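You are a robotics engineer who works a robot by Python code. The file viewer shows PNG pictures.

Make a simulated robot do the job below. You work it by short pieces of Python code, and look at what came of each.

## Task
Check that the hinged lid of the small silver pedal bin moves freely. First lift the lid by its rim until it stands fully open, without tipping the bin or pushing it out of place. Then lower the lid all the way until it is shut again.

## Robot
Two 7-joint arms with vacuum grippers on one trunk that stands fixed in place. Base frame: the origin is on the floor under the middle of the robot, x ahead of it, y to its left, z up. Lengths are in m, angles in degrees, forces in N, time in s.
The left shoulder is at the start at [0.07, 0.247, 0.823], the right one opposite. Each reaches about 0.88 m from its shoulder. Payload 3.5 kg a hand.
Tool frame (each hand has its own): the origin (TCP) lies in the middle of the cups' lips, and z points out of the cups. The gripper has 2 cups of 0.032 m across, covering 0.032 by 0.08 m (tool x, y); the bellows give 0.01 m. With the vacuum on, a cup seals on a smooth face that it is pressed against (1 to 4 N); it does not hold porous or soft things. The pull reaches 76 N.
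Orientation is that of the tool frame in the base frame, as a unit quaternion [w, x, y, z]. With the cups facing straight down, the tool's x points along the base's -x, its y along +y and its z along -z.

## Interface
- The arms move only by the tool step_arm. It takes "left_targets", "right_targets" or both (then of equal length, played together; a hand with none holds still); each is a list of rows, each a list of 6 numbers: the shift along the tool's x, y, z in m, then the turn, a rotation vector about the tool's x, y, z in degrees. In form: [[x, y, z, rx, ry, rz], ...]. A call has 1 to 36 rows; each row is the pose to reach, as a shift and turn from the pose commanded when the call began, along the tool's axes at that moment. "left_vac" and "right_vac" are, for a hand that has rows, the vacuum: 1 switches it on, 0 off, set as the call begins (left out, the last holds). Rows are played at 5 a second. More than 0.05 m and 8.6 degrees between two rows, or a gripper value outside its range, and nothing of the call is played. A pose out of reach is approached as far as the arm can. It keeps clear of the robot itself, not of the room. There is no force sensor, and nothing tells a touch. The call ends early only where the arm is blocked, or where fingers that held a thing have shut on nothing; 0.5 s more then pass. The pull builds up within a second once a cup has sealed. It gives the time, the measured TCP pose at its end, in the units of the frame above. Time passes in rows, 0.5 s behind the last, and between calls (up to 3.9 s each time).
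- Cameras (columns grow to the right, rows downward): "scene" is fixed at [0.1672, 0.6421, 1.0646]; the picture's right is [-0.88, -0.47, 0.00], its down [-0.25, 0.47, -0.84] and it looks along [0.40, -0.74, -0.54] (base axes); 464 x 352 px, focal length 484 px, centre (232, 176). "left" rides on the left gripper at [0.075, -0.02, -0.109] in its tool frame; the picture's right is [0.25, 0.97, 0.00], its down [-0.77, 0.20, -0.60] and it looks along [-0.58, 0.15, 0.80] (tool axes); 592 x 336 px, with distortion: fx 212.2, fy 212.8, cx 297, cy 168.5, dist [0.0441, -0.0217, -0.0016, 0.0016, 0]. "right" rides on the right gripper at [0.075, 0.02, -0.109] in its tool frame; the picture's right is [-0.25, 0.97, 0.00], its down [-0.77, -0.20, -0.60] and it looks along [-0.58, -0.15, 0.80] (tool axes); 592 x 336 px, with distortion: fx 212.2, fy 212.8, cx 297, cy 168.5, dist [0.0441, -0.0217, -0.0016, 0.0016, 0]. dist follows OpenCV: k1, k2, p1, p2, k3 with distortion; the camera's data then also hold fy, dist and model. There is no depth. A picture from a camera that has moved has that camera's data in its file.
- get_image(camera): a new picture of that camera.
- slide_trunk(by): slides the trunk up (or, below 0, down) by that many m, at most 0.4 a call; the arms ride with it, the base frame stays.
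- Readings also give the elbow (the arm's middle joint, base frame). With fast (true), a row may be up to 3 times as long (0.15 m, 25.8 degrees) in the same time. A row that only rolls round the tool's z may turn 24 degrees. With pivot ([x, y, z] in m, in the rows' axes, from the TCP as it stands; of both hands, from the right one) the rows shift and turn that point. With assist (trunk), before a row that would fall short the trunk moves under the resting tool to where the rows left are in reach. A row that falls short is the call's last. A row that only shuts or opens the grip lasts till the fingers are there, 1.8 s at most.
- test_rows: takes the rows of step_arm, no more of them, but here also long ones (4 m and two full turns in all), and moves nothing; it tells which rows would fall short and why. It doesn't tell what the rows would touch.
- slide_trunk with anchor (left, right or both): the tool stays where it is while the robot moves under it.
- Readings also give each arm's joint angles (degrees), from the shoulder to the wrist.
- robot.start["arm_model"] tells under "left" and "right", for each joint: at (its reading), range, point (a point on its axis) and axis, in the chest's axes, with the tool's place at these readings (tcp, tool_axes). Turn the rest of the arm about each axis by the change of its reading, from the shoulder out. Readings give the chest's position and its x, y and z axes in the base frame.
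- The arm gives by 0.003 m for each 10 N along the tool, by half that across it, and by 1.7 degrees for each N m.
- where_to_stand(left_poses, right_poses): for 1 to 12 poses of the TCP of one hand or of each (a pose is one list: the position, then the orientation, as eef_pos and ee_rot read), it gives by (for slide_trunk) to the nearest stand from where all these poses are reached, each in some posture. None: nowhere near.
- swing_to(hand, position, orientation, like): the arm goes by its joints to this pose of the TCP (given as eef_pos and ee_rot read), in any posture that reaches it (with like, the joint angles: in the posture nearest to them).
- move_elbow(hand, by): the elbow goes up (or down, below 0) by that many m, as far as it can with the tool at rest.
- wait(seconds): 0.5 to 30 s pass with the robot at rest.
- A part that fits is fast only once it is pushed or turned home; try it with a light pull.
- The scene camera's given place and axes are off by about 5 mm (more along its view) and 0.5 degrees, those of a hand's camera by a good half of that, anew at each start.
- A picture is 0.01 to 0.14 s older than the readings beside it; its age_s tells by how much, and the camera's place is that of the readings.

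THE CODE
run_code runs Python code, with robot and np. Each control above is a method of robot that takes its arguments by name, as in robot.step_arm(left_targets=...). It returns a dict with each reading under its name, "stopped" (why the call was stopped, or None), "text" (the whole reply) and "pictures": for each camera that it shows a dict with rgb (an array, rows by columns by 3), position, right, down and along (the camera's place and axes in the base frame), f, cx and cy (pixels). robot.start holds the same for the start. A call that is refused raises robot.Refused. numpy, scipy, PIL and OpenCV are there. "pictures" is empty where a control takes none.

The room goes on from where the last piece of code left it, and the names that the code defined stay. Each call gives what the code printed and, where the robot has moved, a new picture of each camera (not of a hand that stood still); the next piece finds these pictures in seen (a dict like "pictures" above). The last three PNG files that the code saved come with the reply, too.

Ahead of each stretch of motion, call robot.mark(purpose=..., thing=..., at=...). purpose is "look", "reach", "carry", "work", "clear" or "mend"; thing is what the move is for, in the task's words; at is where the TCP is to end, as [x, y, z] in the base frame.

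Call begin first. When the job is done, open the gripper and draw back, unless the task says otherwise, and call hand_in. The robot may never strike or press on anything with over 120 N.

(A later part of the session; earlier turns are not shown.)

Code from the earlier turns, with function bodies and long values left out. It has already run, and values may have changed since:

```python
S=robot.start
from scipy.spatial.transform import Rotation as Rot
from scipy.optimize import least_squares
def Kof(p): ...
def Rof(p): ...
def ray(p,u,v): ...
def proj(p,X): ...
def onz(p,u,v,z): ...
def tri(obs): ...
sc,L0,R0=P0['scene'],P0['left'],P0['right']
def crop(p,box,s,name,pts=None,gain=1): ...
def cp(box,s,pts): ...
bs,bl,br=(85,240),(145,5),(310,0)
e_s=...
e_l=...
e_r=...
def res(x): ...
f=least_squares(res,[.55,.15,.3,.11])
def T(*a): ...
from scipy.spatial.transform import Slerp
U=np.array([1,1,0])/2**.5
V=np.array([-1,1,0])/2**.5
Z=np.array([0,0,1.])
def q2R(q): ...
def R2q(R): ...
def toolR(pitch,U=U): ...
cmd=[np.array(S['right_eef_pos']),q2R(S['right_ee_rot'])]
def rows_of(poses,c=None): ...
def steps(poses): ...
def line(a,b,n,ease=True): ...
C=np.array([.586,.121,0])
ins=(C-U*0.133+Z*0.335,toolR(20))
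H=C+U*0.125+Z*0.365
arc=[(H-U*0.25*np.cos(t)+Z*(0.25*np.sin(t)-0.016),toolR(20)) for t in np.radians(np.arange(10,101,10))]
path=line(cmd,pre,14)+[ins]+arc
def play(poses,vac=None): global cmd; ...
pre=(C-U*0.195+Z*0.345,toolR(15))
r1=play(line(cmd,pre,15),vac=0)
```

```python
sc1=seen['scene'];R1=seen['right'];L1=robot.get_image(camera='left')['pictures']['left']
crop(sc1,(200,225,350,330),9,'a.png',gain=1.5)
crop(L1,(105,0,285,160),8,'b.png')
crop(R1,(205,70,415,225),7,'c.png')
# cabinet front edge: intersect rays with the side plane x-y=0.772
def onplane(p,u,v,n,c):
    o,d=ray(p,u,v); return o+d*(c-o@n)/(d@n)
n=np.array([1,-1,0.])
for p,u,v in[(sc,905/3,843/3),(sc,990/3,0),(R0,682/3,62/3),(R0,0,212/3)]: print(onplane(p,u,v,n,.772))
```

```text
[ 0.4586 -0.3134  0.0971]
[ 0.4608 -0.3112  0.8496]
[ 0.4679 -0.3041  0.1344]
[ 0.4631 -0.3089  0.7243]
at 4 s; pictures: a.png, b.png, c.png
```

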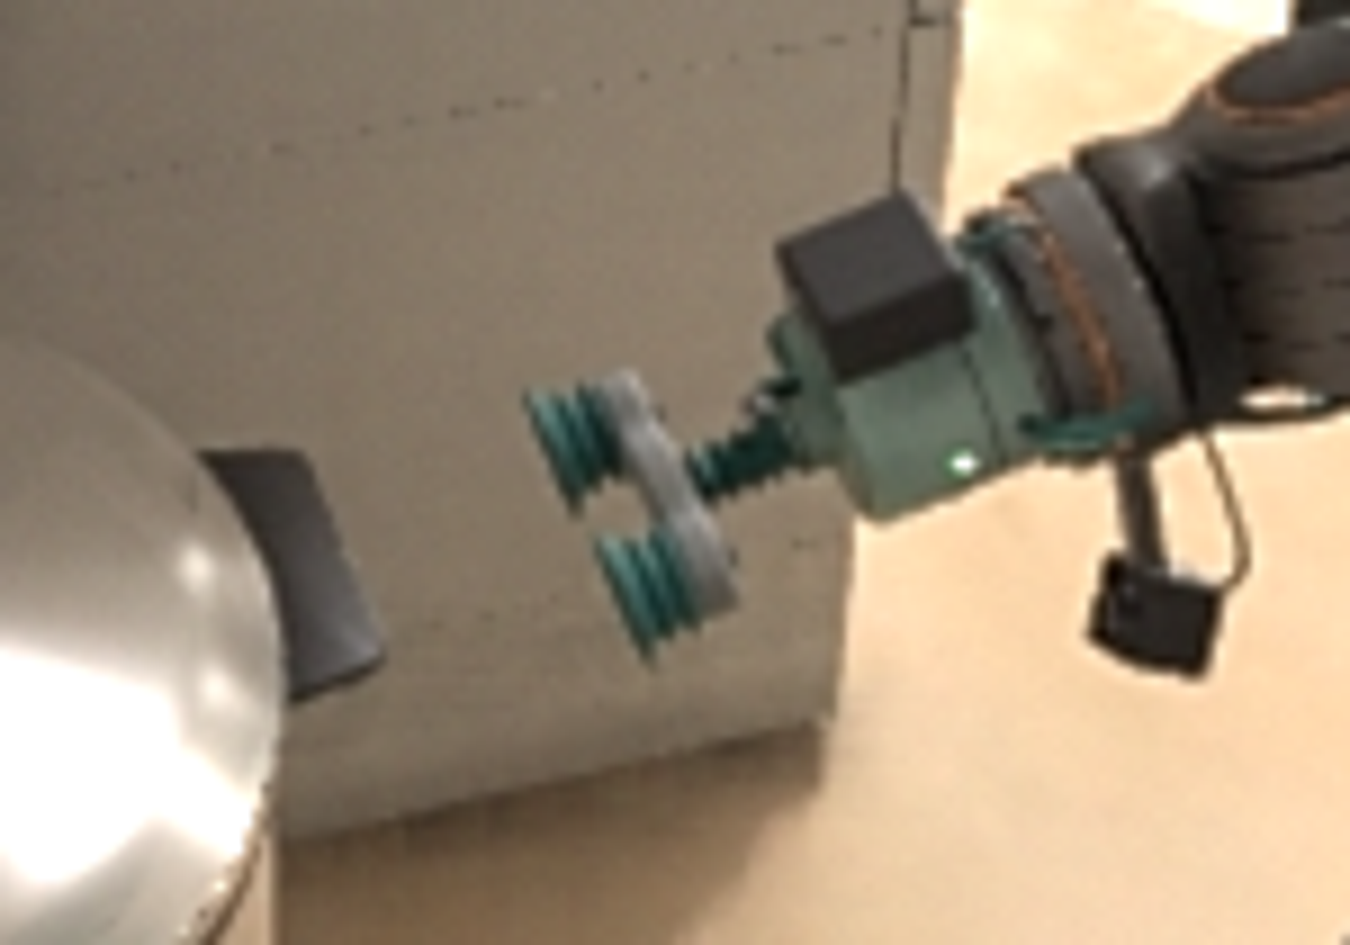

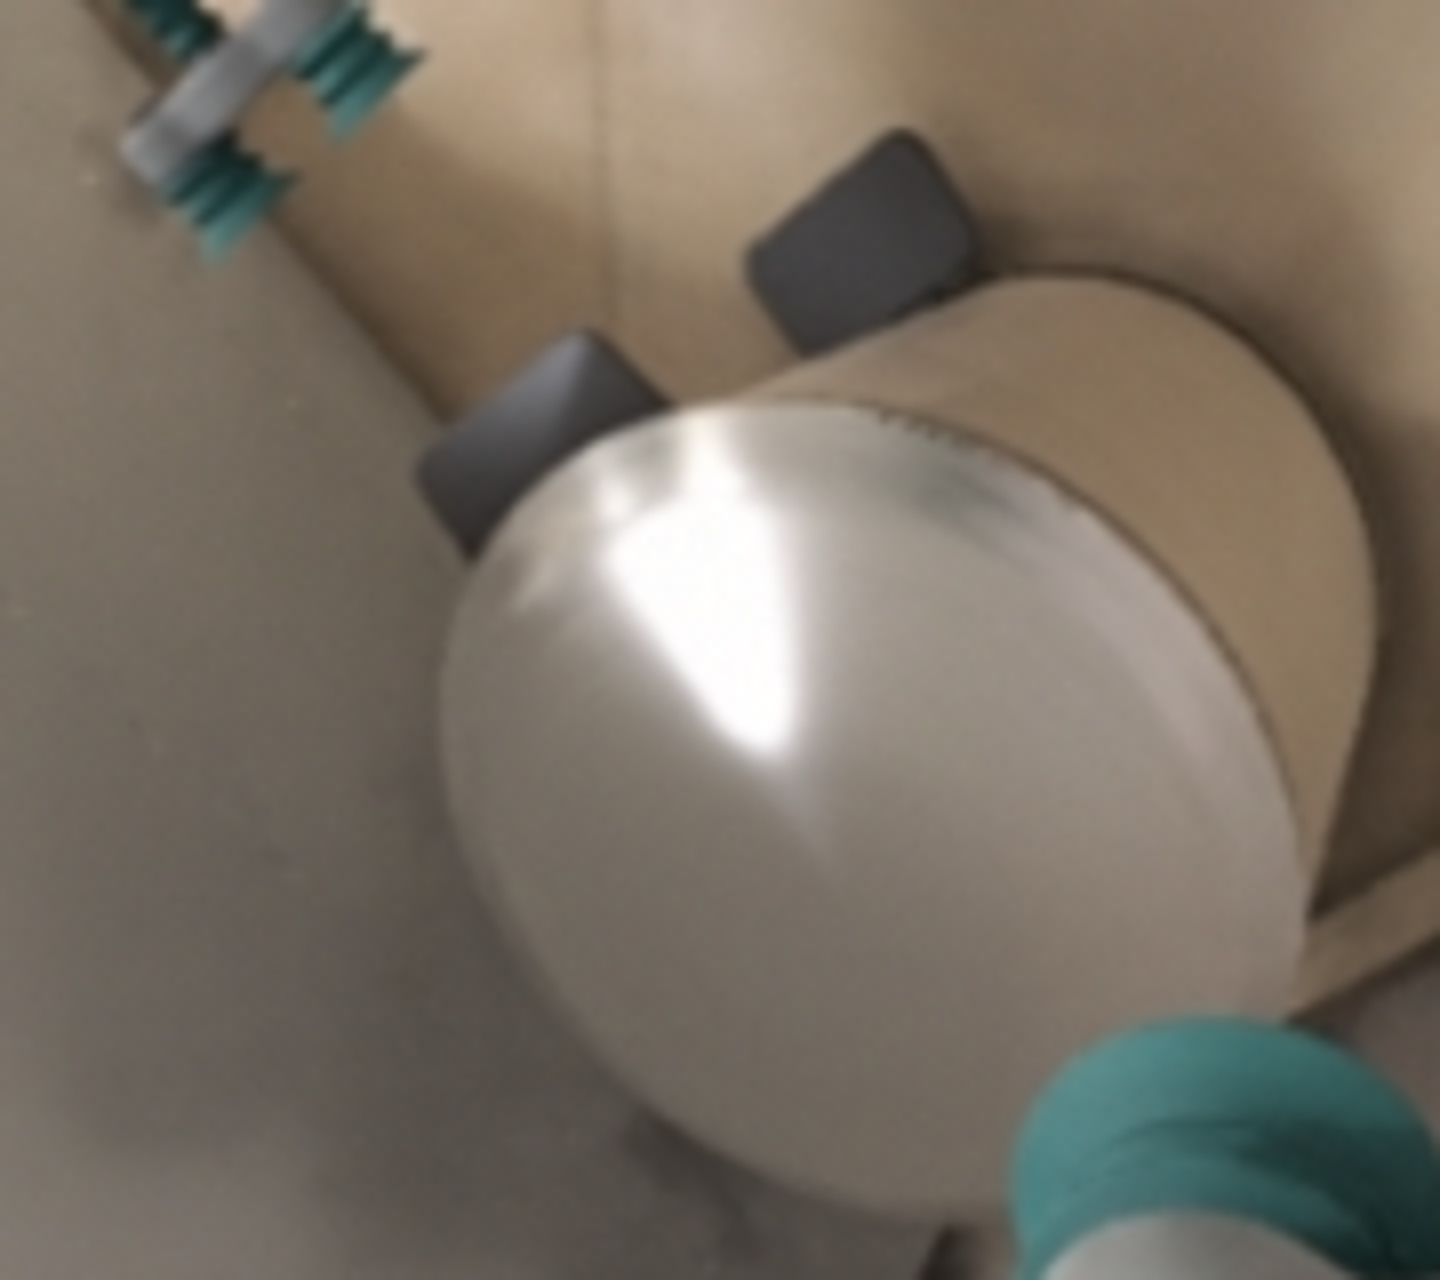

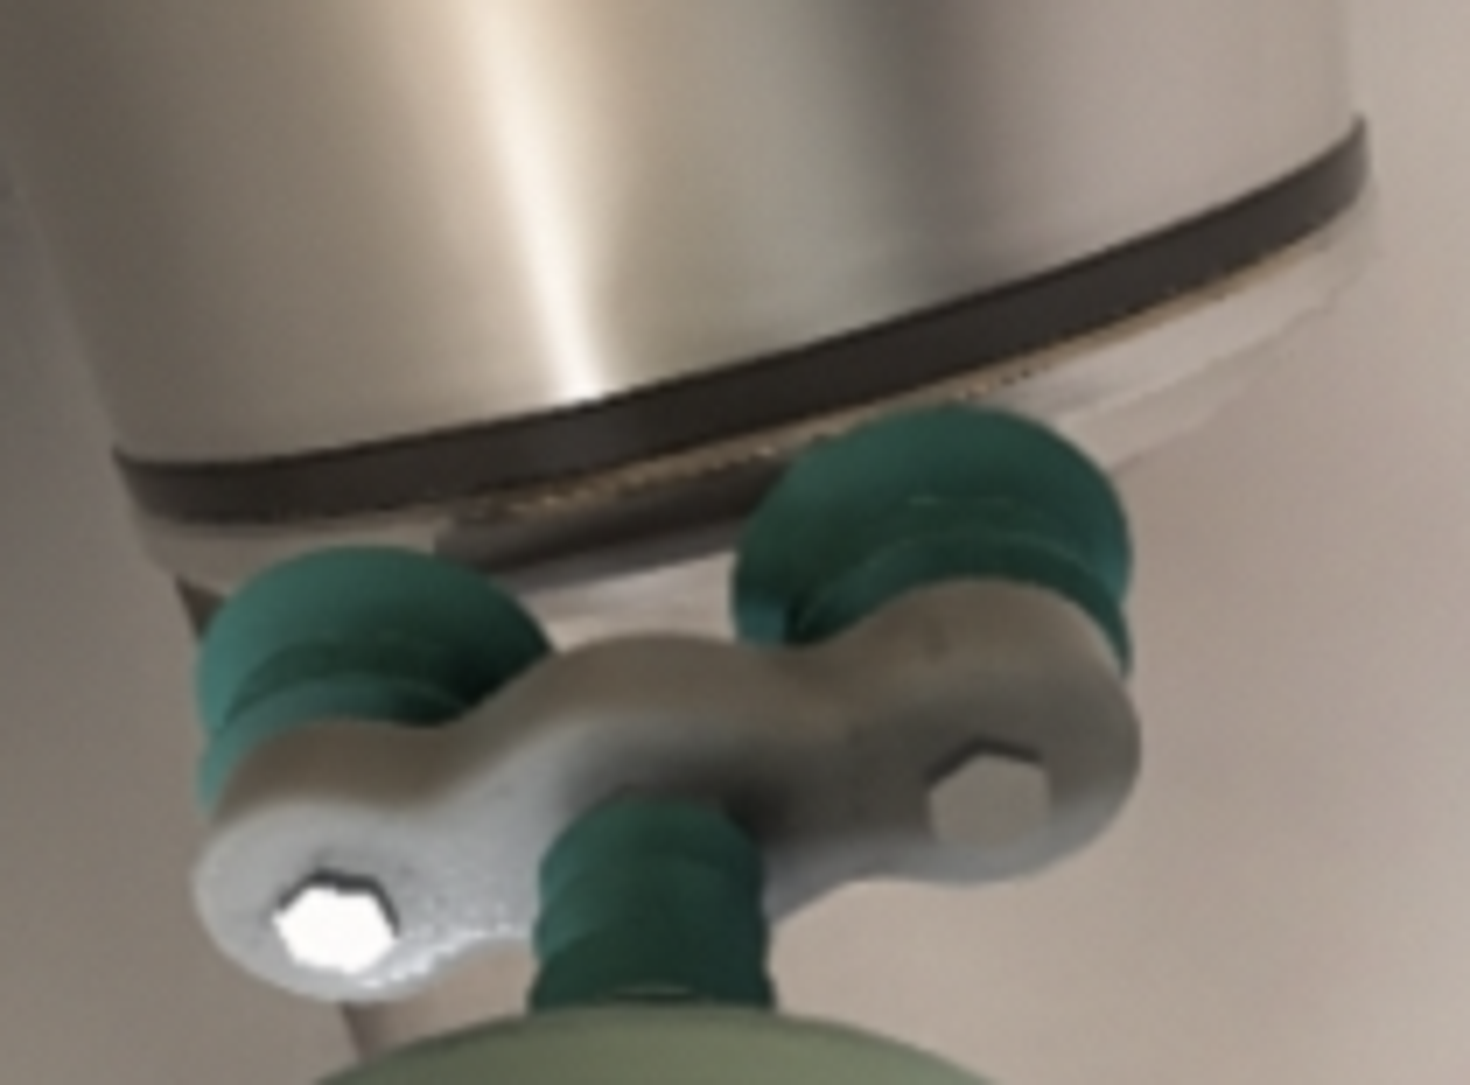

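```python
def adj(p,d):
    q=dict(p); Rm=Rof(p); u_,_,vt=np.linalg.svd(Rm); Rm=u_@vt
    q['position']=np.array(p['position'])+Rm.T@d[:3]
    Rn=Rot.from_rotvec(d[3:]).as_matrix()@Rm
    q['right'],q['down'],q['along']=Rn; return q
def tp(r,h,off): return np.array(r[h+'_eef_pos'])+q2R(r[h+'_ee_rot']).apply(off)
def dpoly(pts,poly):
    pts=np.array(pts); a=poly[:-1];b=poly[1:];ab=b-a
    out=[]
    for q in pts:
        t=np.clip(((q-a)*ab).sum(1)/((ab*ab).sum(1)+1e-12),0,1); dd=q-(a+t[:,None]*ab); n=np.linalg.norm(dd,axis=1); i=n.argmin()
        out.append(n[i]*np.sign(ab[i,0]*dd[i,1]-ab[i,1]*dd[i,0]))
    return np.array(out)
from scipy.spatial import ConvexHull
def hull(p): h=ConvexHull(p).vertices; return p[np.r_[h,h[0]]]
ph=np.linspace(0,2*np.pi,145)
def circ(c,R,z,a=ph): return np.c_[c[0]+R*np.cos(a),c[1]+R*np.sin(a),np.full(len(a),z)]
b1s,b1l,b1r=(200,225),(105,0),(205,70)
known=[('s',sc,tp(S,'left',[0,.024,0]),(171.9,213.8)),('s',sc,tp(S,'left',[0,-.024,0]),(196.6,190.9)),
('s',sc,tp(S,'right',[0,.024,0]),(236.5,60.5)),
('s',sc1,tp(r1,'right',[0,-.024,0]),cp(b1s,9,[(548,453)])[0]),('s',sc1,tp(r1,'right',[0,.024,0]),cp(b1s,9,[(622,602)])[0]),
('l',L1,tp(r1,'right',[0,-.024,0]),cp(b1l,8,[(255,220)])[0]),('l',L1,tp(r1,'right',[0,.024,0]),cp(b1l,8,[(381,96)])[0]),
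('r',R1,tp(r1,'left',[0,-.024,0]),(479,285.5))]
def lip(r,h,y): return np.array([tp(r,h,[.016*np.cos(a),y+.016*np.sin(a),0]) for a in ph])
lips=[('r',R1,lip(r1,'right',.024),cp(b1r,7,[(735,580),(790,460),(950,402),(1080,450),(1132,560)])),('r',R1,lip(r1,'right',-.024),cp(b1r,7,[(196,680),(250,585),(370,545),(490,580),(550,645)])),
('l',L1,lip(r1,'left',-.024),cp(b1l,8,[(1010,1180),(1060,1075),(1200,1015),(1350,1050)])),('l',L0,lip(S,'left',.024),cp((0,0),3,[(945,475),(1015,438),(1070,460),(1088,500)]))]
band=cp(b1r,7,[(200,462),(400,438),(600,397),(800,348),(1000,286),(1200,210),(1320,152)])
lidb=cp(b1r,7,[(200,524),(330,522),(520,502),(700,462),(1000,385),(1200,300),(1330,222)])
lidb_s=cp(bs,8,[(1150,610),(1060,742),(950,835),(300,862),(200,780)])
lidb_l=cp(bl,8,[(540,365),(690,412),(830,520),(930,660),(982,820)])
tab_s=cp(b1s,9,[(220,451),(285,449),(320,500),(350,570),(378,635),(360,678),(310,697)])
tab_l=cp(b1l,8,[(455,535),(425,490),(440,440),(500,385),(560,340),(615,350),(655,392)])
tab_r=cp(b1r,7,[(436,545),(540,590),(620,575),(720,553)])
tab_r0=cp(br,8,[(345,5),(345,75),(378,115)])
hin=[('s',sc,-1,cp(bs,8,[(122,490)])[0]),('r',R0,-1,cp(br,8,[(1068,636)])[0]),('s',sc,1,cp(bs,8,[(142,708)])[0]),('r',R0,1,cp(br,8,[(1295,395)])[0])]
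base_l=cp(bl,8,[(700,228),(800,228),(900,272),(1000,372),(1055,520)]);base_r=cp(br,8,[(195,130),(186,250),(236,400)])
names='cx cy yaw R z0 hs Rb zb tu tw tz0 tz1 hu hw hz Rbase'.split()
x0=np.r_[.586,.121,np.pi/4,.124,.362,.01,.122,.35,.145,.038,.363,.371,.127,.034,.368,.122,np.zeros(18)]
def resid(x,det=False):
    g=dict(zip(names,x)); D={'s':x[16:22],'l':x[22:28],'r':x[28:34]}
    c=np.array([g['cx'],g['cy'],0]);u=np.array([np.cos(g['yaw']),np.sin(g['yaw']),0]);v=np.cross(Z,u)
    o={}
    o['known']=np.concatenate([proj(adj(p,D[k]),X)[0]-q for k,p,X,q in known])
    o['lips']=np.concatenate([dpoly(q,proj(adj(p,D[k]),X)) for k,p,X,q in lips])*.7
    s_,l_,r0_,r1_,l1_=adj(sc,D['s']),adj(L0,D['l']),adj(R0,D['r']),adj(R1,D['r']),adj(L1,D['l'])
    fa=np.radians(np.linspace(225-70,225+70,60))
    o['band']=dpoly(band,proj(r1_,circ(c,g['Rb'],g['zb'],fa)))
    o['bandsil']=dpoly(cp(b1r,7,[(118,470),(1367,140)]),hull(proj(r1_,np.r_[circ(c,g['Rb'],.3),circ(c,g['Rb'],.4)])))
    o['lidb']=np.r_[dpoly(lidb,proj(r1_,circ(c,g['R'],g['z0'],fa))),dpoly(lidb_s,proj(s_,circ(c,g['R'],g['z0']))),dpoly(lidb_l,proj(l_,circ(c,g['R'],g['z0'])))]
    Lm=np.r_[circ(c,g['R'],g['z0']),circ(c,g['R'],g['z0']+g['hs'])]
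    o['sil']=np.concatenate([dpoly(e,hull(proj(p,Lm))) for p,e in((s_,e_s),(l_,e_l),(r0_,e_r))])*.5
    Tb=np.array([c-u*a+v*b*g['tw']+Z*z for a in(g['tu'],.1) for b in(-1,1) for z in(g['tz0'],g['tz1'])])
    o['tab']=np.concatenate([dpoly(e,hull(proj(p,Tb))) for p,e in((s_,tab_s),(l1_,tab_l),(r1_,tab_r),(r0_,tab_r0))])
    o['hinge']=np.concatenate([proj(adj(p,D[k]),c+u*g['hu']+v*s*g['hw']+Z*g['hz'])[0]-q for k,p,s,q in hin])*.7
    o['base']=np.r_[dpoly(base_l,proj(l_,circ(c,g['Rbase'],0.003))),dpoly(base_r,proj(r0_,circ(c,g['Rbase'],0.003)))]*.5
    o['prior']=np.r_[D['s'][:3]/[.004,.004,.007],D['s'][3:]/.007,D['l'][:3]/.0025,D['l'][3:]/.004,D['r'][:3]/.0025,D['r'][3:]/.004,(g['tz1']-g['tz0']-.007)/.003]*.5
    return o if det else np.concatenate(list(o.values()))
F=least_squares(resid,x0,x_scale=.01,loss='soft_l1',f_scale=.7)
G=dict(zip(names,F.x));print({k:round(v,4) for k,v in G.items()},np.degrees(G['yaw']));print(F.x[16:].reshape(3,6))
for k,v in resid(F.x,True).items(): print(k,np.round(v,1))
D={'scene':F.x[16:22],'left':F.x[22:28],'right':F.x[28:34]}
```

```text
{'cx': np.float64(0.5899), 'cy': np.float64(0.1233), 'yaw': np.float64(0.783), 'R': np.float64(0.1223), 'z0': np.float64(0.3491), 'hs': np.float64(0.0129), 'Rb': np.float64(0.1228), 'zb': np.float64(0.3374), 'tu': np.float64(0.1404), 'tw': np.float64(0.04), 'tz0': np.float64(0.3667), 'tz1': np.float64(0.3667), 'hu': np.float64(0.1234), 'hw': np.float64(0.0341), 'hz': np.float64(0.3622), 'Rbase': np.float64(0.1206)} 44.85992489161318
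[[-0.0007  0.0028  0.0016  0.0018  0.0017  0.001 ]
 [-0.002   0.0001  0.0041  0.003   0.0022  0.0021]
 [-0.0005 -0.0012  0.0057  0.0022 -0.0034 -0.0081]]
known [ 0.6 -0.3 -0.4  0.3 -0.5  1.5 -0.4  0.7 -0.6  0.5  0.1 -0.6  0.2 -0.2
 -8.1 15.3]
lips [ 0.1 -0.6 -0.3 -0.1 -1.  -0.3  0.4 -0.  -0.2 -0.  -0.6  0.1  0.  -0.2
  0.4 -0.2  0.7 -0.1]
band [ 0.  -0.1 -0.1 -0.4 -0.1  0.3  0.5]
bandsil [-0.4  0.3]
lidb [ 0.9  0.8 -0.3 -0.  -1.2  0.1  1.1  0.1 -1.3 -1.3 -0.5  0.4 -0.1  0.6
  0.2 -0.   0.5]
sil [ 0.1  0.4  0.6 -0.3 -0.4 -0.1  0.2  0.1 -0.2 -0.5 -0.6 -0.   0.6  0.6
  0.3 -0.2  0.  -0.2 -0.3  0.   0.  -0.3 -0.1  0.  -0.3 -0.4 -0.1 -0.5
 -0.2  0.6  0.4  0.4 -0.1  0.2 -0.3 -0.8 -0.8 -0.5 -0.6  0.4  0.4 -0.3
 -0.4]
tab [ 4.3  1.7  0.3  0.3  0.2 -2.4 -3.2  4.   3.2 -0.3 -0.8 -0.3  0.3 -0.4
 -9.5  1.3  1.8  2.  -2.   1.3 -0. ]
hinge [-0.1 -0.5 -0.  -0.3 -0.1 -0.4  0.1 -0.2]
base [ 0.1 -0.1 -0.3 -0.2 -0.2 -0.3  0.1  0.3]
prior [-0.1  0.4  0.1  0.1  0.1  0.1 -0.4  0.   0.8  0.4  0.3  0.3 -0.1 -0.2
  1.1  0.3 -0.4 -1.  -1.2]
at 4 s; pictures: none, as the robot has not moved
```

```python
crop(R1,(435,265,510,336),12,'c.png',pts=proj(R1,np.array([tp(r1,'left',[0,y,0]) for y in(-.024,.024)])))
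known[-1]=('r',R1,tp(r1,'left',[0,.024,0]),(479,285.5))
x0[10:12]=[.352,.359]
F=least_squares(resid,x0,x_scale=.01,loss='soft_l1',f_scale=.7)
G=dict(zip(names,F.x));print({k:round(float(v),4) for k,v in G.items()},np.degrees(G['yaw']));print(F.x[16:].reshape(3,6))
for k,v in resid(F.x,True).items(): print(k,np.round(v,1))
D={'scene':F.x[16:22],'left':F.x[22:28],'right':F.x[28:34]}
```

```text
{'cx': 0.5905, 'cy': 0.123, 'yaw': 0.791, 'R': 0.123, 'z0': 0.3484, 'hs': 0.01, 'Rb': 0.1226, 'zb': 0.337, 'tu': 0.143, 'tw': 0.0343, 'tz0': 0.3492, 'tz1': 0.3554, 'hu': 0.1234, 'hw': 0.0343, 'hz': 0.3584, 'Rbase': 0.1209} 45.32173926954451
[[ 0.0003  0.0008  0.0036  0.0058  0.0035  0.0035]
 [-0.0018 -0.      0.0044  0.0029  0.003   0.001 ]
 [-0.0004 -0.0007  0.0065 -0.0027 -0.0019 -0.0061]]
known [ 0.3 -0.3 -0.5  0.1  0.1  0.4 -0.2 -0.  -0.5 -0.2  0.  -0.4  0.1 -0.1
  0.1 -1.1]
lips [ 0.  -0.6 -0.2  0.2 -0.6 -0.1  0.6  0.  -0.2 -0.  -0.4  0.2 -0.  -0.4
  0.4 -0.3  0.7 -0.1]
band [ 0.1 -0.1 -0.2 -0.4 -0.2  0.4  0.6]
bandsil [-0.1 -0. ]
lidb [ 1.1  0.7 -0.4 -0.2 -1.3  0.1  1.3  0.1 -1.  -0.8 -0.3  0.4 -0.1  0.6
  0.2 -0.1  0.4]
sil [ 0.3  0.5  0.7 -0.2 -0.3  0.   0.3  0.2 -0.1 -0.4 -0.5 -0.1  0.5  0.4
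  0.1 -0.2 -0.1 -0.2 -0.3  0.   0.  -0.3 -0.1  0.  -0.2 -0.3 -0.2 -0.6
 -0.4  0.4  0.2  0.1 -0.3  0.1 -0.1 -0.4 -0.2  0.  -0.1  0.8  0.6 -0.4
 -0.6]
tab [-0.4  0.9  0.2  0.2  0.2  0.2 -0.6 -0.3  0.7 -0.1 -0.4  0.3  0.4 -0.2
  0.2  0.3 -0.2 -0.3 -0.3  0.2 -1.1]
hinge [-0.1 -0.2 -0.1  0.2  0.   0.  -0.2  0.2]
base [ 0.1  0.  -0.2 -0.2 -0.1  0.   0.1  0.1]
prior [ 0.   0.1  0.3  0.4  0.2  0.2 -0.4 -0.   0.9  0.4  0.4  0.1 -0.1 -0.1
  1.3 -0.3 -0.2 -0.8 -0.1]
at 4 s; pictures: c.png
```

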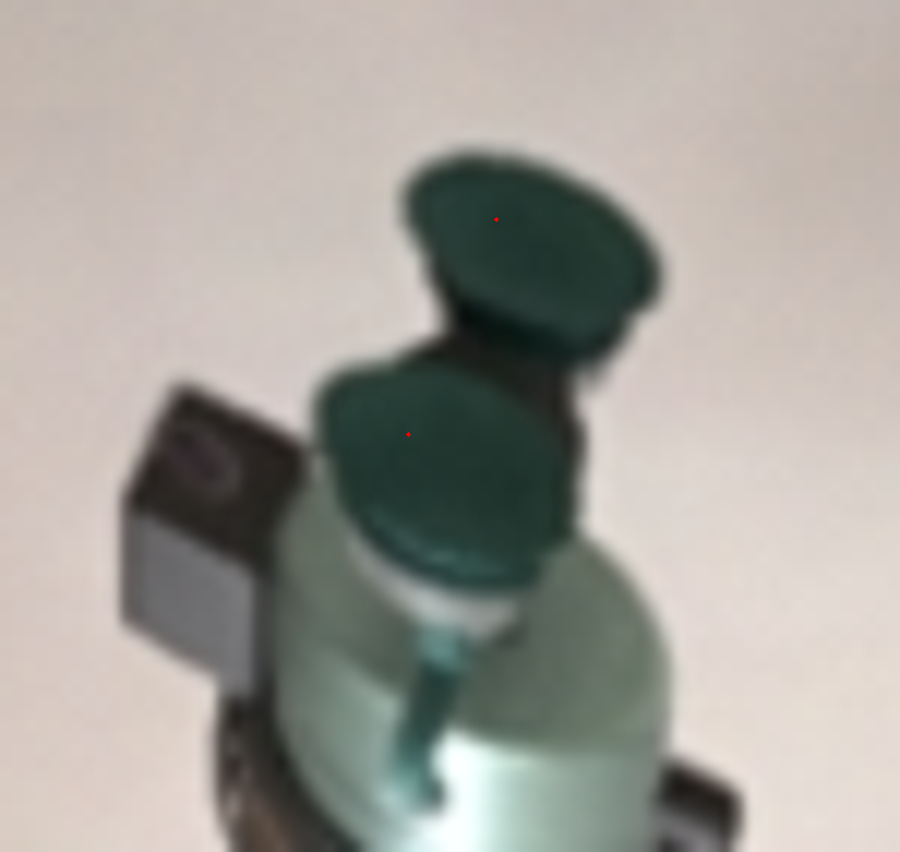

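```python
AM=S['arm_model']['right']
def fk(q,chest=np.array([.0016,0,.8227])):
    Rr=Rot.identity();t=np.zeros(3);pts=[]
    for i in range(7):
        p=np.array(AM['point'][i]);a=np.array(AM['axis'][i]);a=a/np.linalg.norm(a)
        pts.append(Rr.apply(p)+t+chest)
        Ri=Rot.from_rotvec(a*np.radians(q[i]-AM['at'][i]))
        t=t+Rr.apply(p-Ri.apply(p));Rr=Rr*Ri
    return Rr.apply(AM['tcp'])+t+chest,Rr*Rot.from_matrix(np.array(AM['tool_axes']).T),np.array(pts)
def jac(q):
    p,R,_=fk(q);J=np.zeros((6,7))
    for i in range(7):
        d=np.array(q,float);d[i]+=.01;p2,R2,_=fk(d);J[:,i]=np.r_[p2-p,(R2*R.inv()).as_rotvec()*.3]/.01
    return J
def ik(q,pose):
    q=np.array(q,float)
    for _ in range(6):
        p,R,_=fk(q);e=np.r_[pose[0]-p,(pose[1]*R.inv()).as_rotvec()*.3]
        q+=np.linalg.pinv(jac(q))@e
    return q
def cabd(p):
    a=(0.772-(p[0]-p[1]))/2**.5; b=(0.152-(p[0]+p[1]))/2**.5
    return np.hypot(max(a,0),max(b,0))
q1=np.array(r1['right_joint angles']);print(fk(q1)[0],fk(q1)[2][3])
C=np.array([G['cx'],G['cy'],0]);H=C+U*.121+Z*.351
def liftpose(th,r=.246,pitch=15,off=0.):
    t=np.radians(th);R=toolR(pitch)
    e=-U*np.cos(t)+Z*np.sin(t);n=U*np.sin(t)+Z*np.cos(t)
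    return (H+e*r+n*(off-.002)+R.apply([.016,0,0]),R)
ins=(C-U*.130+Z*.323,toolR(15))
path=line(cmd,ins,3)+[liftpose(t) for t in range(5,106,10)]
for sgn in(1,-1):
    q=q1.copy();prev=None
    for k in range(0,41):
        if k%5==0:
            qq=q.copy();cl=[];qs=[]
            for P in path: qq=ik(qq,P);cl.append(cabd(fk(qq)[2][3]));qs.append(qq)
            print(sgn,k,np.round(q),np.round(fk(q)[2][3],3),'min gap %.3f'%min(cl),np.round(np.min(qs,0)),np.round(np.max(qs,0)))
        n=np.linalg.svd(jac(q))[2][-1]
        n=n*(np.sign(n@prev) if prev is not None else sgn*np.sign(n[0]));prev=n
        q=ik(q+n*4,cmd)
```

```text
[ 0.4501 -0.0186  0.3456] [ 0.3723 -0.2946  0.6335]
1 0 [  63.    9.   18.   88.  -77.   37. -111.] [ 0.372 -0.295  0.633] min gap 0.058 [  62.  -17.   19.   44.  -73.   16. -106.] [ 95.   7.  49. 100.  -9.  46. -60.]
1 5 [  65.    1.    5.   86.  -85.   46. -106.] [ 0.381 -0.248  0.642] min gap 0.094 [  65.  -21.    6.   44.  -80.   18. -100.] [101.  -1.  39. 100. -10.  52. -48.]
1 10 [  65.   -8.   -7.   84.  -94.   55. -101.] [ 0.38  -0.202  0.646] min gap 0.140 [ 66. -24.  -6.  44. -87.  20. -94.] [106.  -9.  30.  99. -11.  59. -37.]
1 15 [  64.  -16.  -19.   82. -102.   65.  -98.] [ 0.369 -0.16   0.642] min gap 0.180 [ 65. -27. -20.  44. -93.  21. -88.] [109. -18.  22.  99. -12.  69. -28.]
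1 20 [  60.  -22.  -32.   78. -111.   75.  -97.] [ 0.351 -0.127  0.632] min gap 0.205 [ 61. -35. -36.  44. -99.  22. -81.] [111. -24.  17.  99. -12.  80. -23.]
1 25 [  55.  -26.  -43.   74. -123.   83. -102.] [ 0.33  -0.108  0.617] min gap 0.248 [-159. -512. -895.    1. -169.  -68. -453.] [ 75. -24. -71. 294. 345. 327. -17.]
1 30 [  51.  -27.  -49.   69. -136.   88. -112.] [ 0.314 -0.105  0.6  ] min gap 0.244 [  -38.   -84. -3509.     3.  -173. -3482.  -102.] [  65.  -22.  -63. 1557.  345.  177. 1861.]
1 35 [  48.  -27.  -51.   65. -149.   91. -125.] [ 0.303 -0.109  0.586] min gap 0.135 [ -185.  -158.  -217.   -47. -9228. -3459.  -120.] [  68. 5708. 3422. 1158. -145.  204.  377.]
1 40 [  45.  -26.  -50.   61. -161.   93. -140.] [ 0.294 -0.112  0.576] min gap 0.127 [-836.  -62. -192.  -46. -364. -275. -448.] [  66.  225.  -42. 1055. -145.  197.  -62.]
-1 0 [  63.    9.   18.   88.  -77.   37. -111.] [ 0.372 -0.295  0.633] min gap 0.058 [  62.  -17.   19.   44.  -73.   16. -106.] [ 95.   7.  49. 100.  -9.  46. -60.]
-1 5 [  58.   17.   30.   90.  -69.   29. -117.] [ 0.353 -0.335  0.618] min gap 0.043 [  57.  -15.   32.   44.  -66.   15. -113.] [ 88.  15.  60. 101.  -7.  42. -72.]
-1 10 [  53.   23.   43.   92.  -60.   23. -123.] [ 0.326 -0.369  0.601] min gap 0.046 [  52.  -13.   44.   44.  -58.   14. -119.] [ 80.  21.  71. 101.  -5.  39. -84.]
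-1 15 [  46.   28.   57.   93.  -52.   17. -129.] [ 0.293 -0.394  0.582] min gap 0.060 [  46.  -12.   58.   44.  -50.   14. -126.] [ 73.  26.  81. 102.  -2.  36. -96.]
-1 20 [  38.   32.   70.   94.  -43.   13. -135.] [ 0.258 -0.41   0.563] min gap 0.073 [  38.  -12.   71.   44.  -42.   11. -133.] [  68.   29.   92.  102.    0.   35. -107.]
-1 25 [  29.   33.   84.   95.  -34.   10. -141.] [ 0.221 -0.417  0.545] min gap 0.094 [  30.  -13.   85.   44.  -33.    8. -139.] [  64.   30.  102.  103.    2.   34. -118.]
-1 30 [  20.   33.   98.   96.  -25.    7. -147.] [ 0.184 -0.416  0.527] min gap 0.119 [  21.  -14.   99.   44.  -24.    5. -146.] [  60.   30.  112.  103.    5.   33. -129.]
-1 35 [  11.   31.  112.   97.  -16.    5. -153.] [ 0.146 -0.407  0.511] min gap 0.149 [  13.  -15.  112.   44.  -15.    3. -152.] [  56.   28.  122.  103.    7.   34. -139.]
-1 40 [   3.   27.  126.   97.   -6.    4. -159.] [ 0.11  -0.388  0.495] min gap 0.181 [   6.  -18.  125.   44.   -5.    2. -160.] [  53.   24.  131.  103.   10.   34. -148.]
at 4 s; pictures: none, as the robot has not moved
```

```python
robot.mark(purpose='reach',thing='rim of the pedal bin lid',at=cmd[0].tolist())
r2=robot.move_elbow(hand='right',by=-0.12);print(r2['text'])
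print(cabd(r2['right_elbow']))
print(robot.test_rows(right_targets=rows_of(path))['text'])
```

```text
clock: 5.7
left_eef_pos: [0.4197, 0.2841, 0.7503]
left_ee_rot: [0.0, 0.0, 1.0, -0.001]
left_joint angles: [168.2, 2.6, -4.8, 125.8, 2.1, -42.3, -6.6]
left_elbow: [0.1722, 0.2635, 1.1684]
right_eef_pos: [0.4491, -0.0182, 0.3446]
right_ee_rot: [0.563, -0.304, 0.732, 0.234]
right_joint angles: [14.0, 31.9, 108.4, 96.2, -18.6, 5.3, -150.7]
right_elbow: [0.157, -0.4107, 0.516]
trunk travel left (down, up): [-0.319, 0.521]
chest position: [-0.0002, -0.0001, 0.8233]
chest axes: [[1.0, 0.0, -0.0001], [0.0, 1.0, 0.0], [0.0001, 0.0, 1.0]]
0.3211938511242082
every row is in reach
at 6 s; pictures: scene
```

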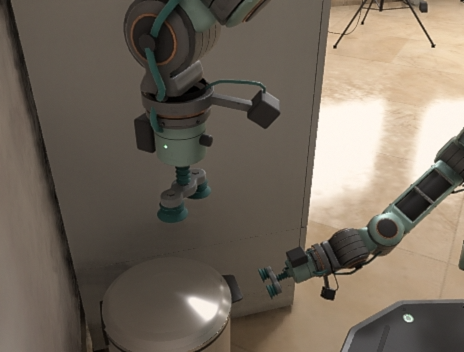

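```python
cmd[0]=cmd[0]+np.array([.001,-.0014,-.0002])
Rt=toolR(15)
ps=[(C-U*a+Z*z,Rt) for a,z in[(.188,.338),(.170,.329),(.152,.324),(.138,.323),(.131,.323)]]
robot.mark(purpose='reach',thing='rim of the pedal bin lid',at=ps[-1][0].tolist())
r3=play(ps)
def look():
    return {c:adj(robot.get_image(camera=c)['pictures'][c],D[c]) for c in('scene','left','right')}
def lidpts(th,H=H):
    P=np.r_[circ(C,.123,.3485,ph[::3]),[C-U*.143+V*b+Z*.3492 for b in np.linspace(-.034,.034,7)]]
    return H+Rot.from_rotvec(V*np.radians(th)).apply(P-H)
I3=look()
crop(I3['scene'],(170,225,320,330),8,'a.png',proj(I3['scene'],lidpts(0)),1.5)
crop(I3['left'],(105,0,285,160),6,'b.png',proj(I3['left'],lidpts(0)))
crop(I3['right'],(150,90,470,290),4,'c.png',proj(I3['right'],lidpts(0)))
```

```text
max step (np.float64(0.02012461179749808), np.float64(1.5581472137211804e-14))
clock: 7.1
left_eef_pos: [0.4197, 0.2841, 0.7502]
left_ee_rot: [0.0, 0.0, 1.0, -0.001]
left_joint angles: [168.2, 2.6, -4.8, 125.8, 2.1, -42.2, -6.6]
left_elbow: [0.1738, 0.2684, 1.1686]
right_eef_pos: [0.496, 0.0314, 0.3222]
right_ee_rot: [0.563, -0.303, 0.732, 0.234]
right_joint angles: [19.1, 21.5, 108.5, 82.1, -16.1, 3.0, -148.9]
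right_elbow: [0.1927, -0.349, 0.5012]
right joints allow a turn about the tool's z of: [340.0, -110.0]
trunk travel left (down, up): [-0.319, 0.521]
chest position: [-0.0002, -0.0001, 0.8235]
chest axes: [[1.0, 0.0, -0.0001], [0.0, 1.0, 0.0], [0.0001, 0.0, 1.0]]
err [-0.0019  0.001  -0.0008] [-0.0539 -0.1628  0.0686]
at 7 s; pictures: scene, right, a.png, b.png, c.png
```

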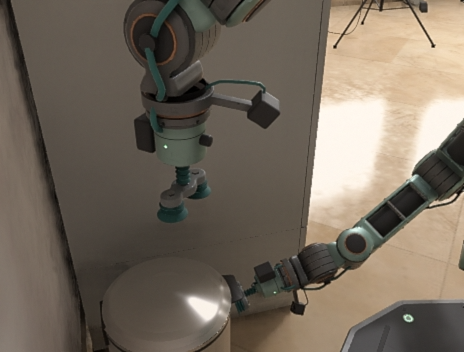

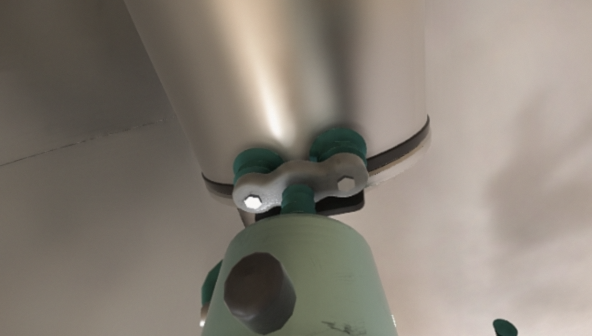

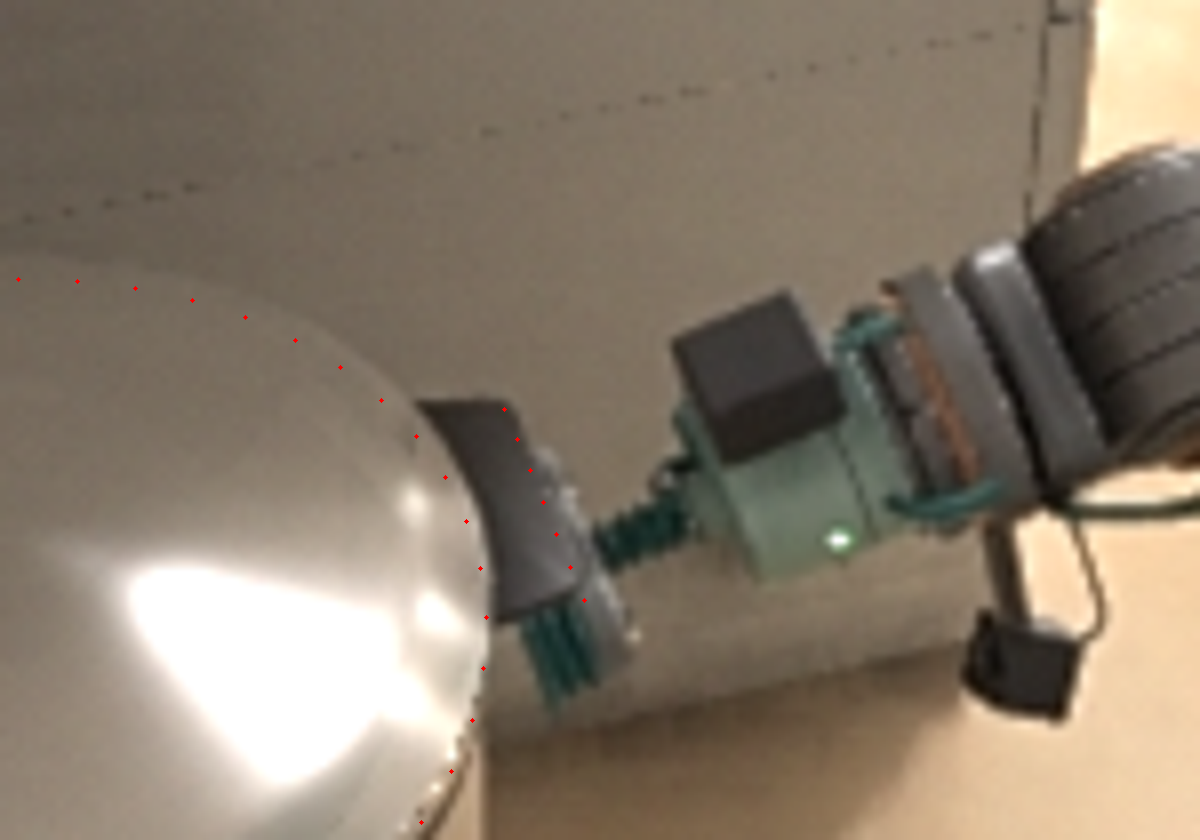

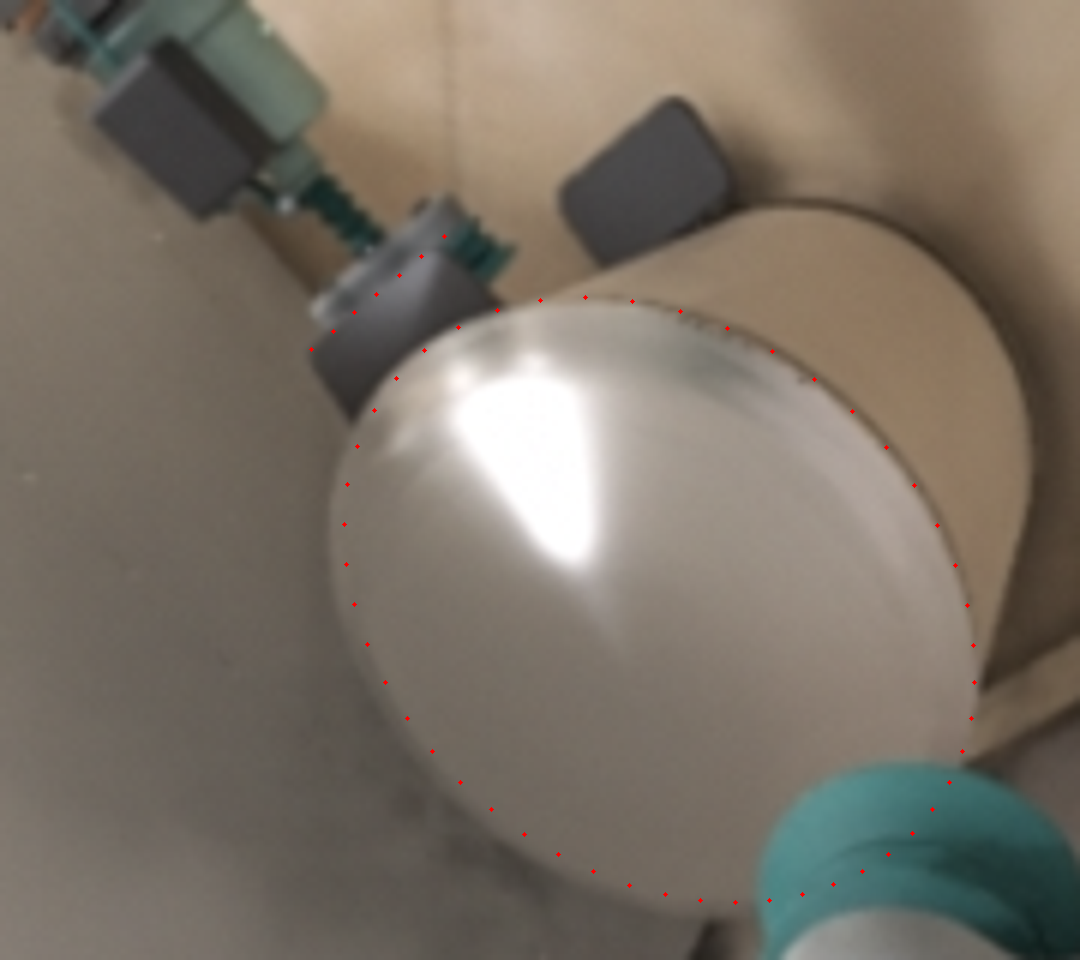

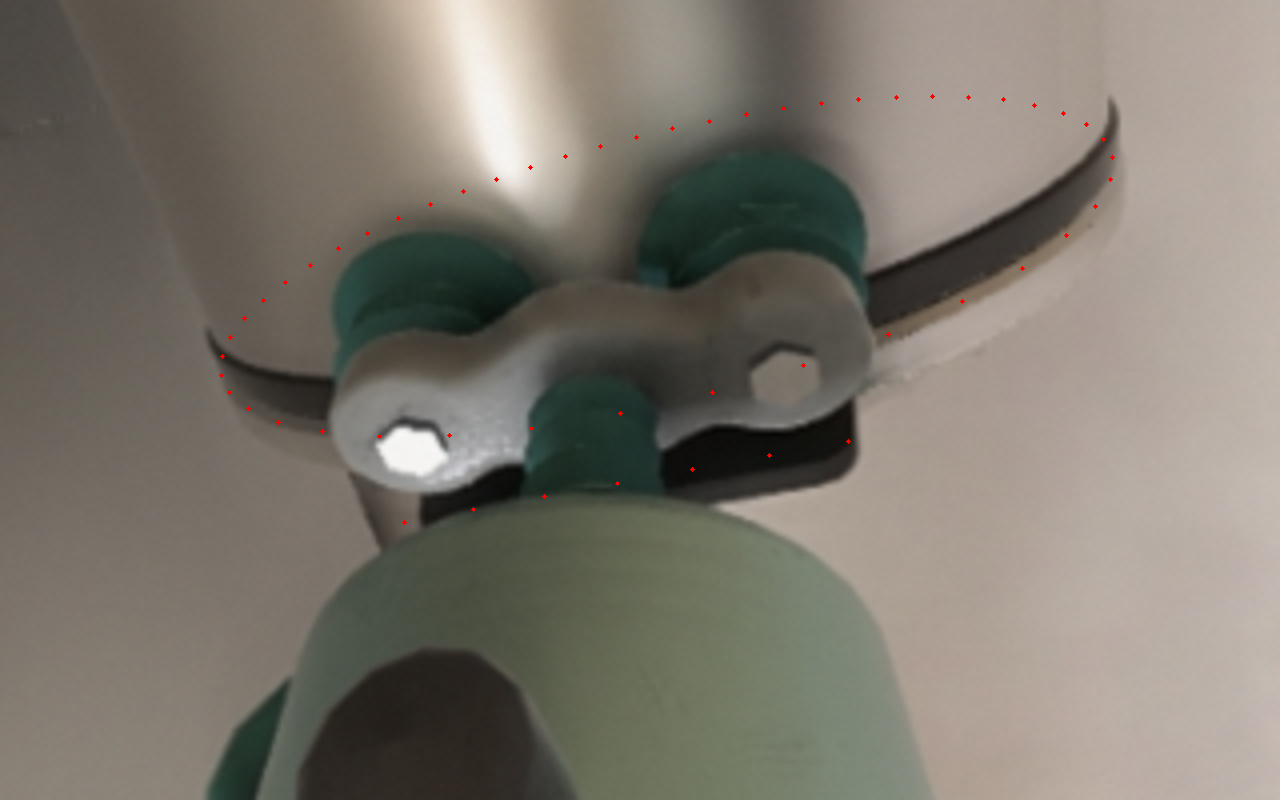

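```python
ths=[-1,0.5,2.5,5,8,12,16,21,26,31,36,41,46,51,56,60,63,65]
ps=[liftpose(t,r=.248) for t in ths]
print(ps[0][0],ps[1][0],cmd[0])
robot.mark(purpose='work',thing='lid of the pedal bin, lifted by its rim',at=ps[-1][0].tolist())
r4=play(ps);print(cabd(r4['right_elbow']))
I4=look()
def show(I,th,H=H):
    crop(I['scene'],(40,120,300,352),5,'a.png',proj(I['scene'],lidpts(th,H)),1.5)
    crop(I['left'],(105,0,325,230),5,'b.png',proj(I['left'],lidpts(th,H)))
    crop(I['right'],(130,0,490,260),4,'c.png',proj(I['right'],lidpts(th,H)))
show(I4,65)
```

```text
[0.4978 0.0303 0.3292] [0.4978 0.0303 0.3357] [0.4979 0.0304 0.323 ]
max step (np.float64(0.021635919660274065), np.float64(0.0))
clock: 11.2
left_eef_pos: [0.4198, 0.2841, 0.7502]
left_ee_rot: [0.0, 0.0, 1.0, -0.001]
left_joint angles: [168.2, 2.6, -4.8, 125.8, 2.1, -42.2, -6.6]
left_elbow: [0.1738, 0.2684, 1.1686]
right_eef_pos: [0.596, 0.1291, 0.5599]
right_ee_rot: [0.563, -0.303, 0.732, 0.234]
right_joint angles: [40.7, 12.0, 116.8, 94.7, 3.4, 33.6, -136.5]
right_elbow: [0.3119, -0.2945, 0.5645]
right joints allow a turn about the tool's z of: [330.0, -130.0]
trunk travel left (down, up): [-0.319, 0.521]
chest position: [-0.0002, -0.0001, 0.8237]
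chest axes: [[1.0, 0.0, -0.0001], [0.0, 1.0, 0.0], [0.0001, 0.0, 1.0]]
err [-0.0018 -0.0011  0.0004] [-0.0539 -0.1628  0.0686]
0.1508981775900557
at 11 s; pictures: scene, right, a.png, b.png, c.png
```

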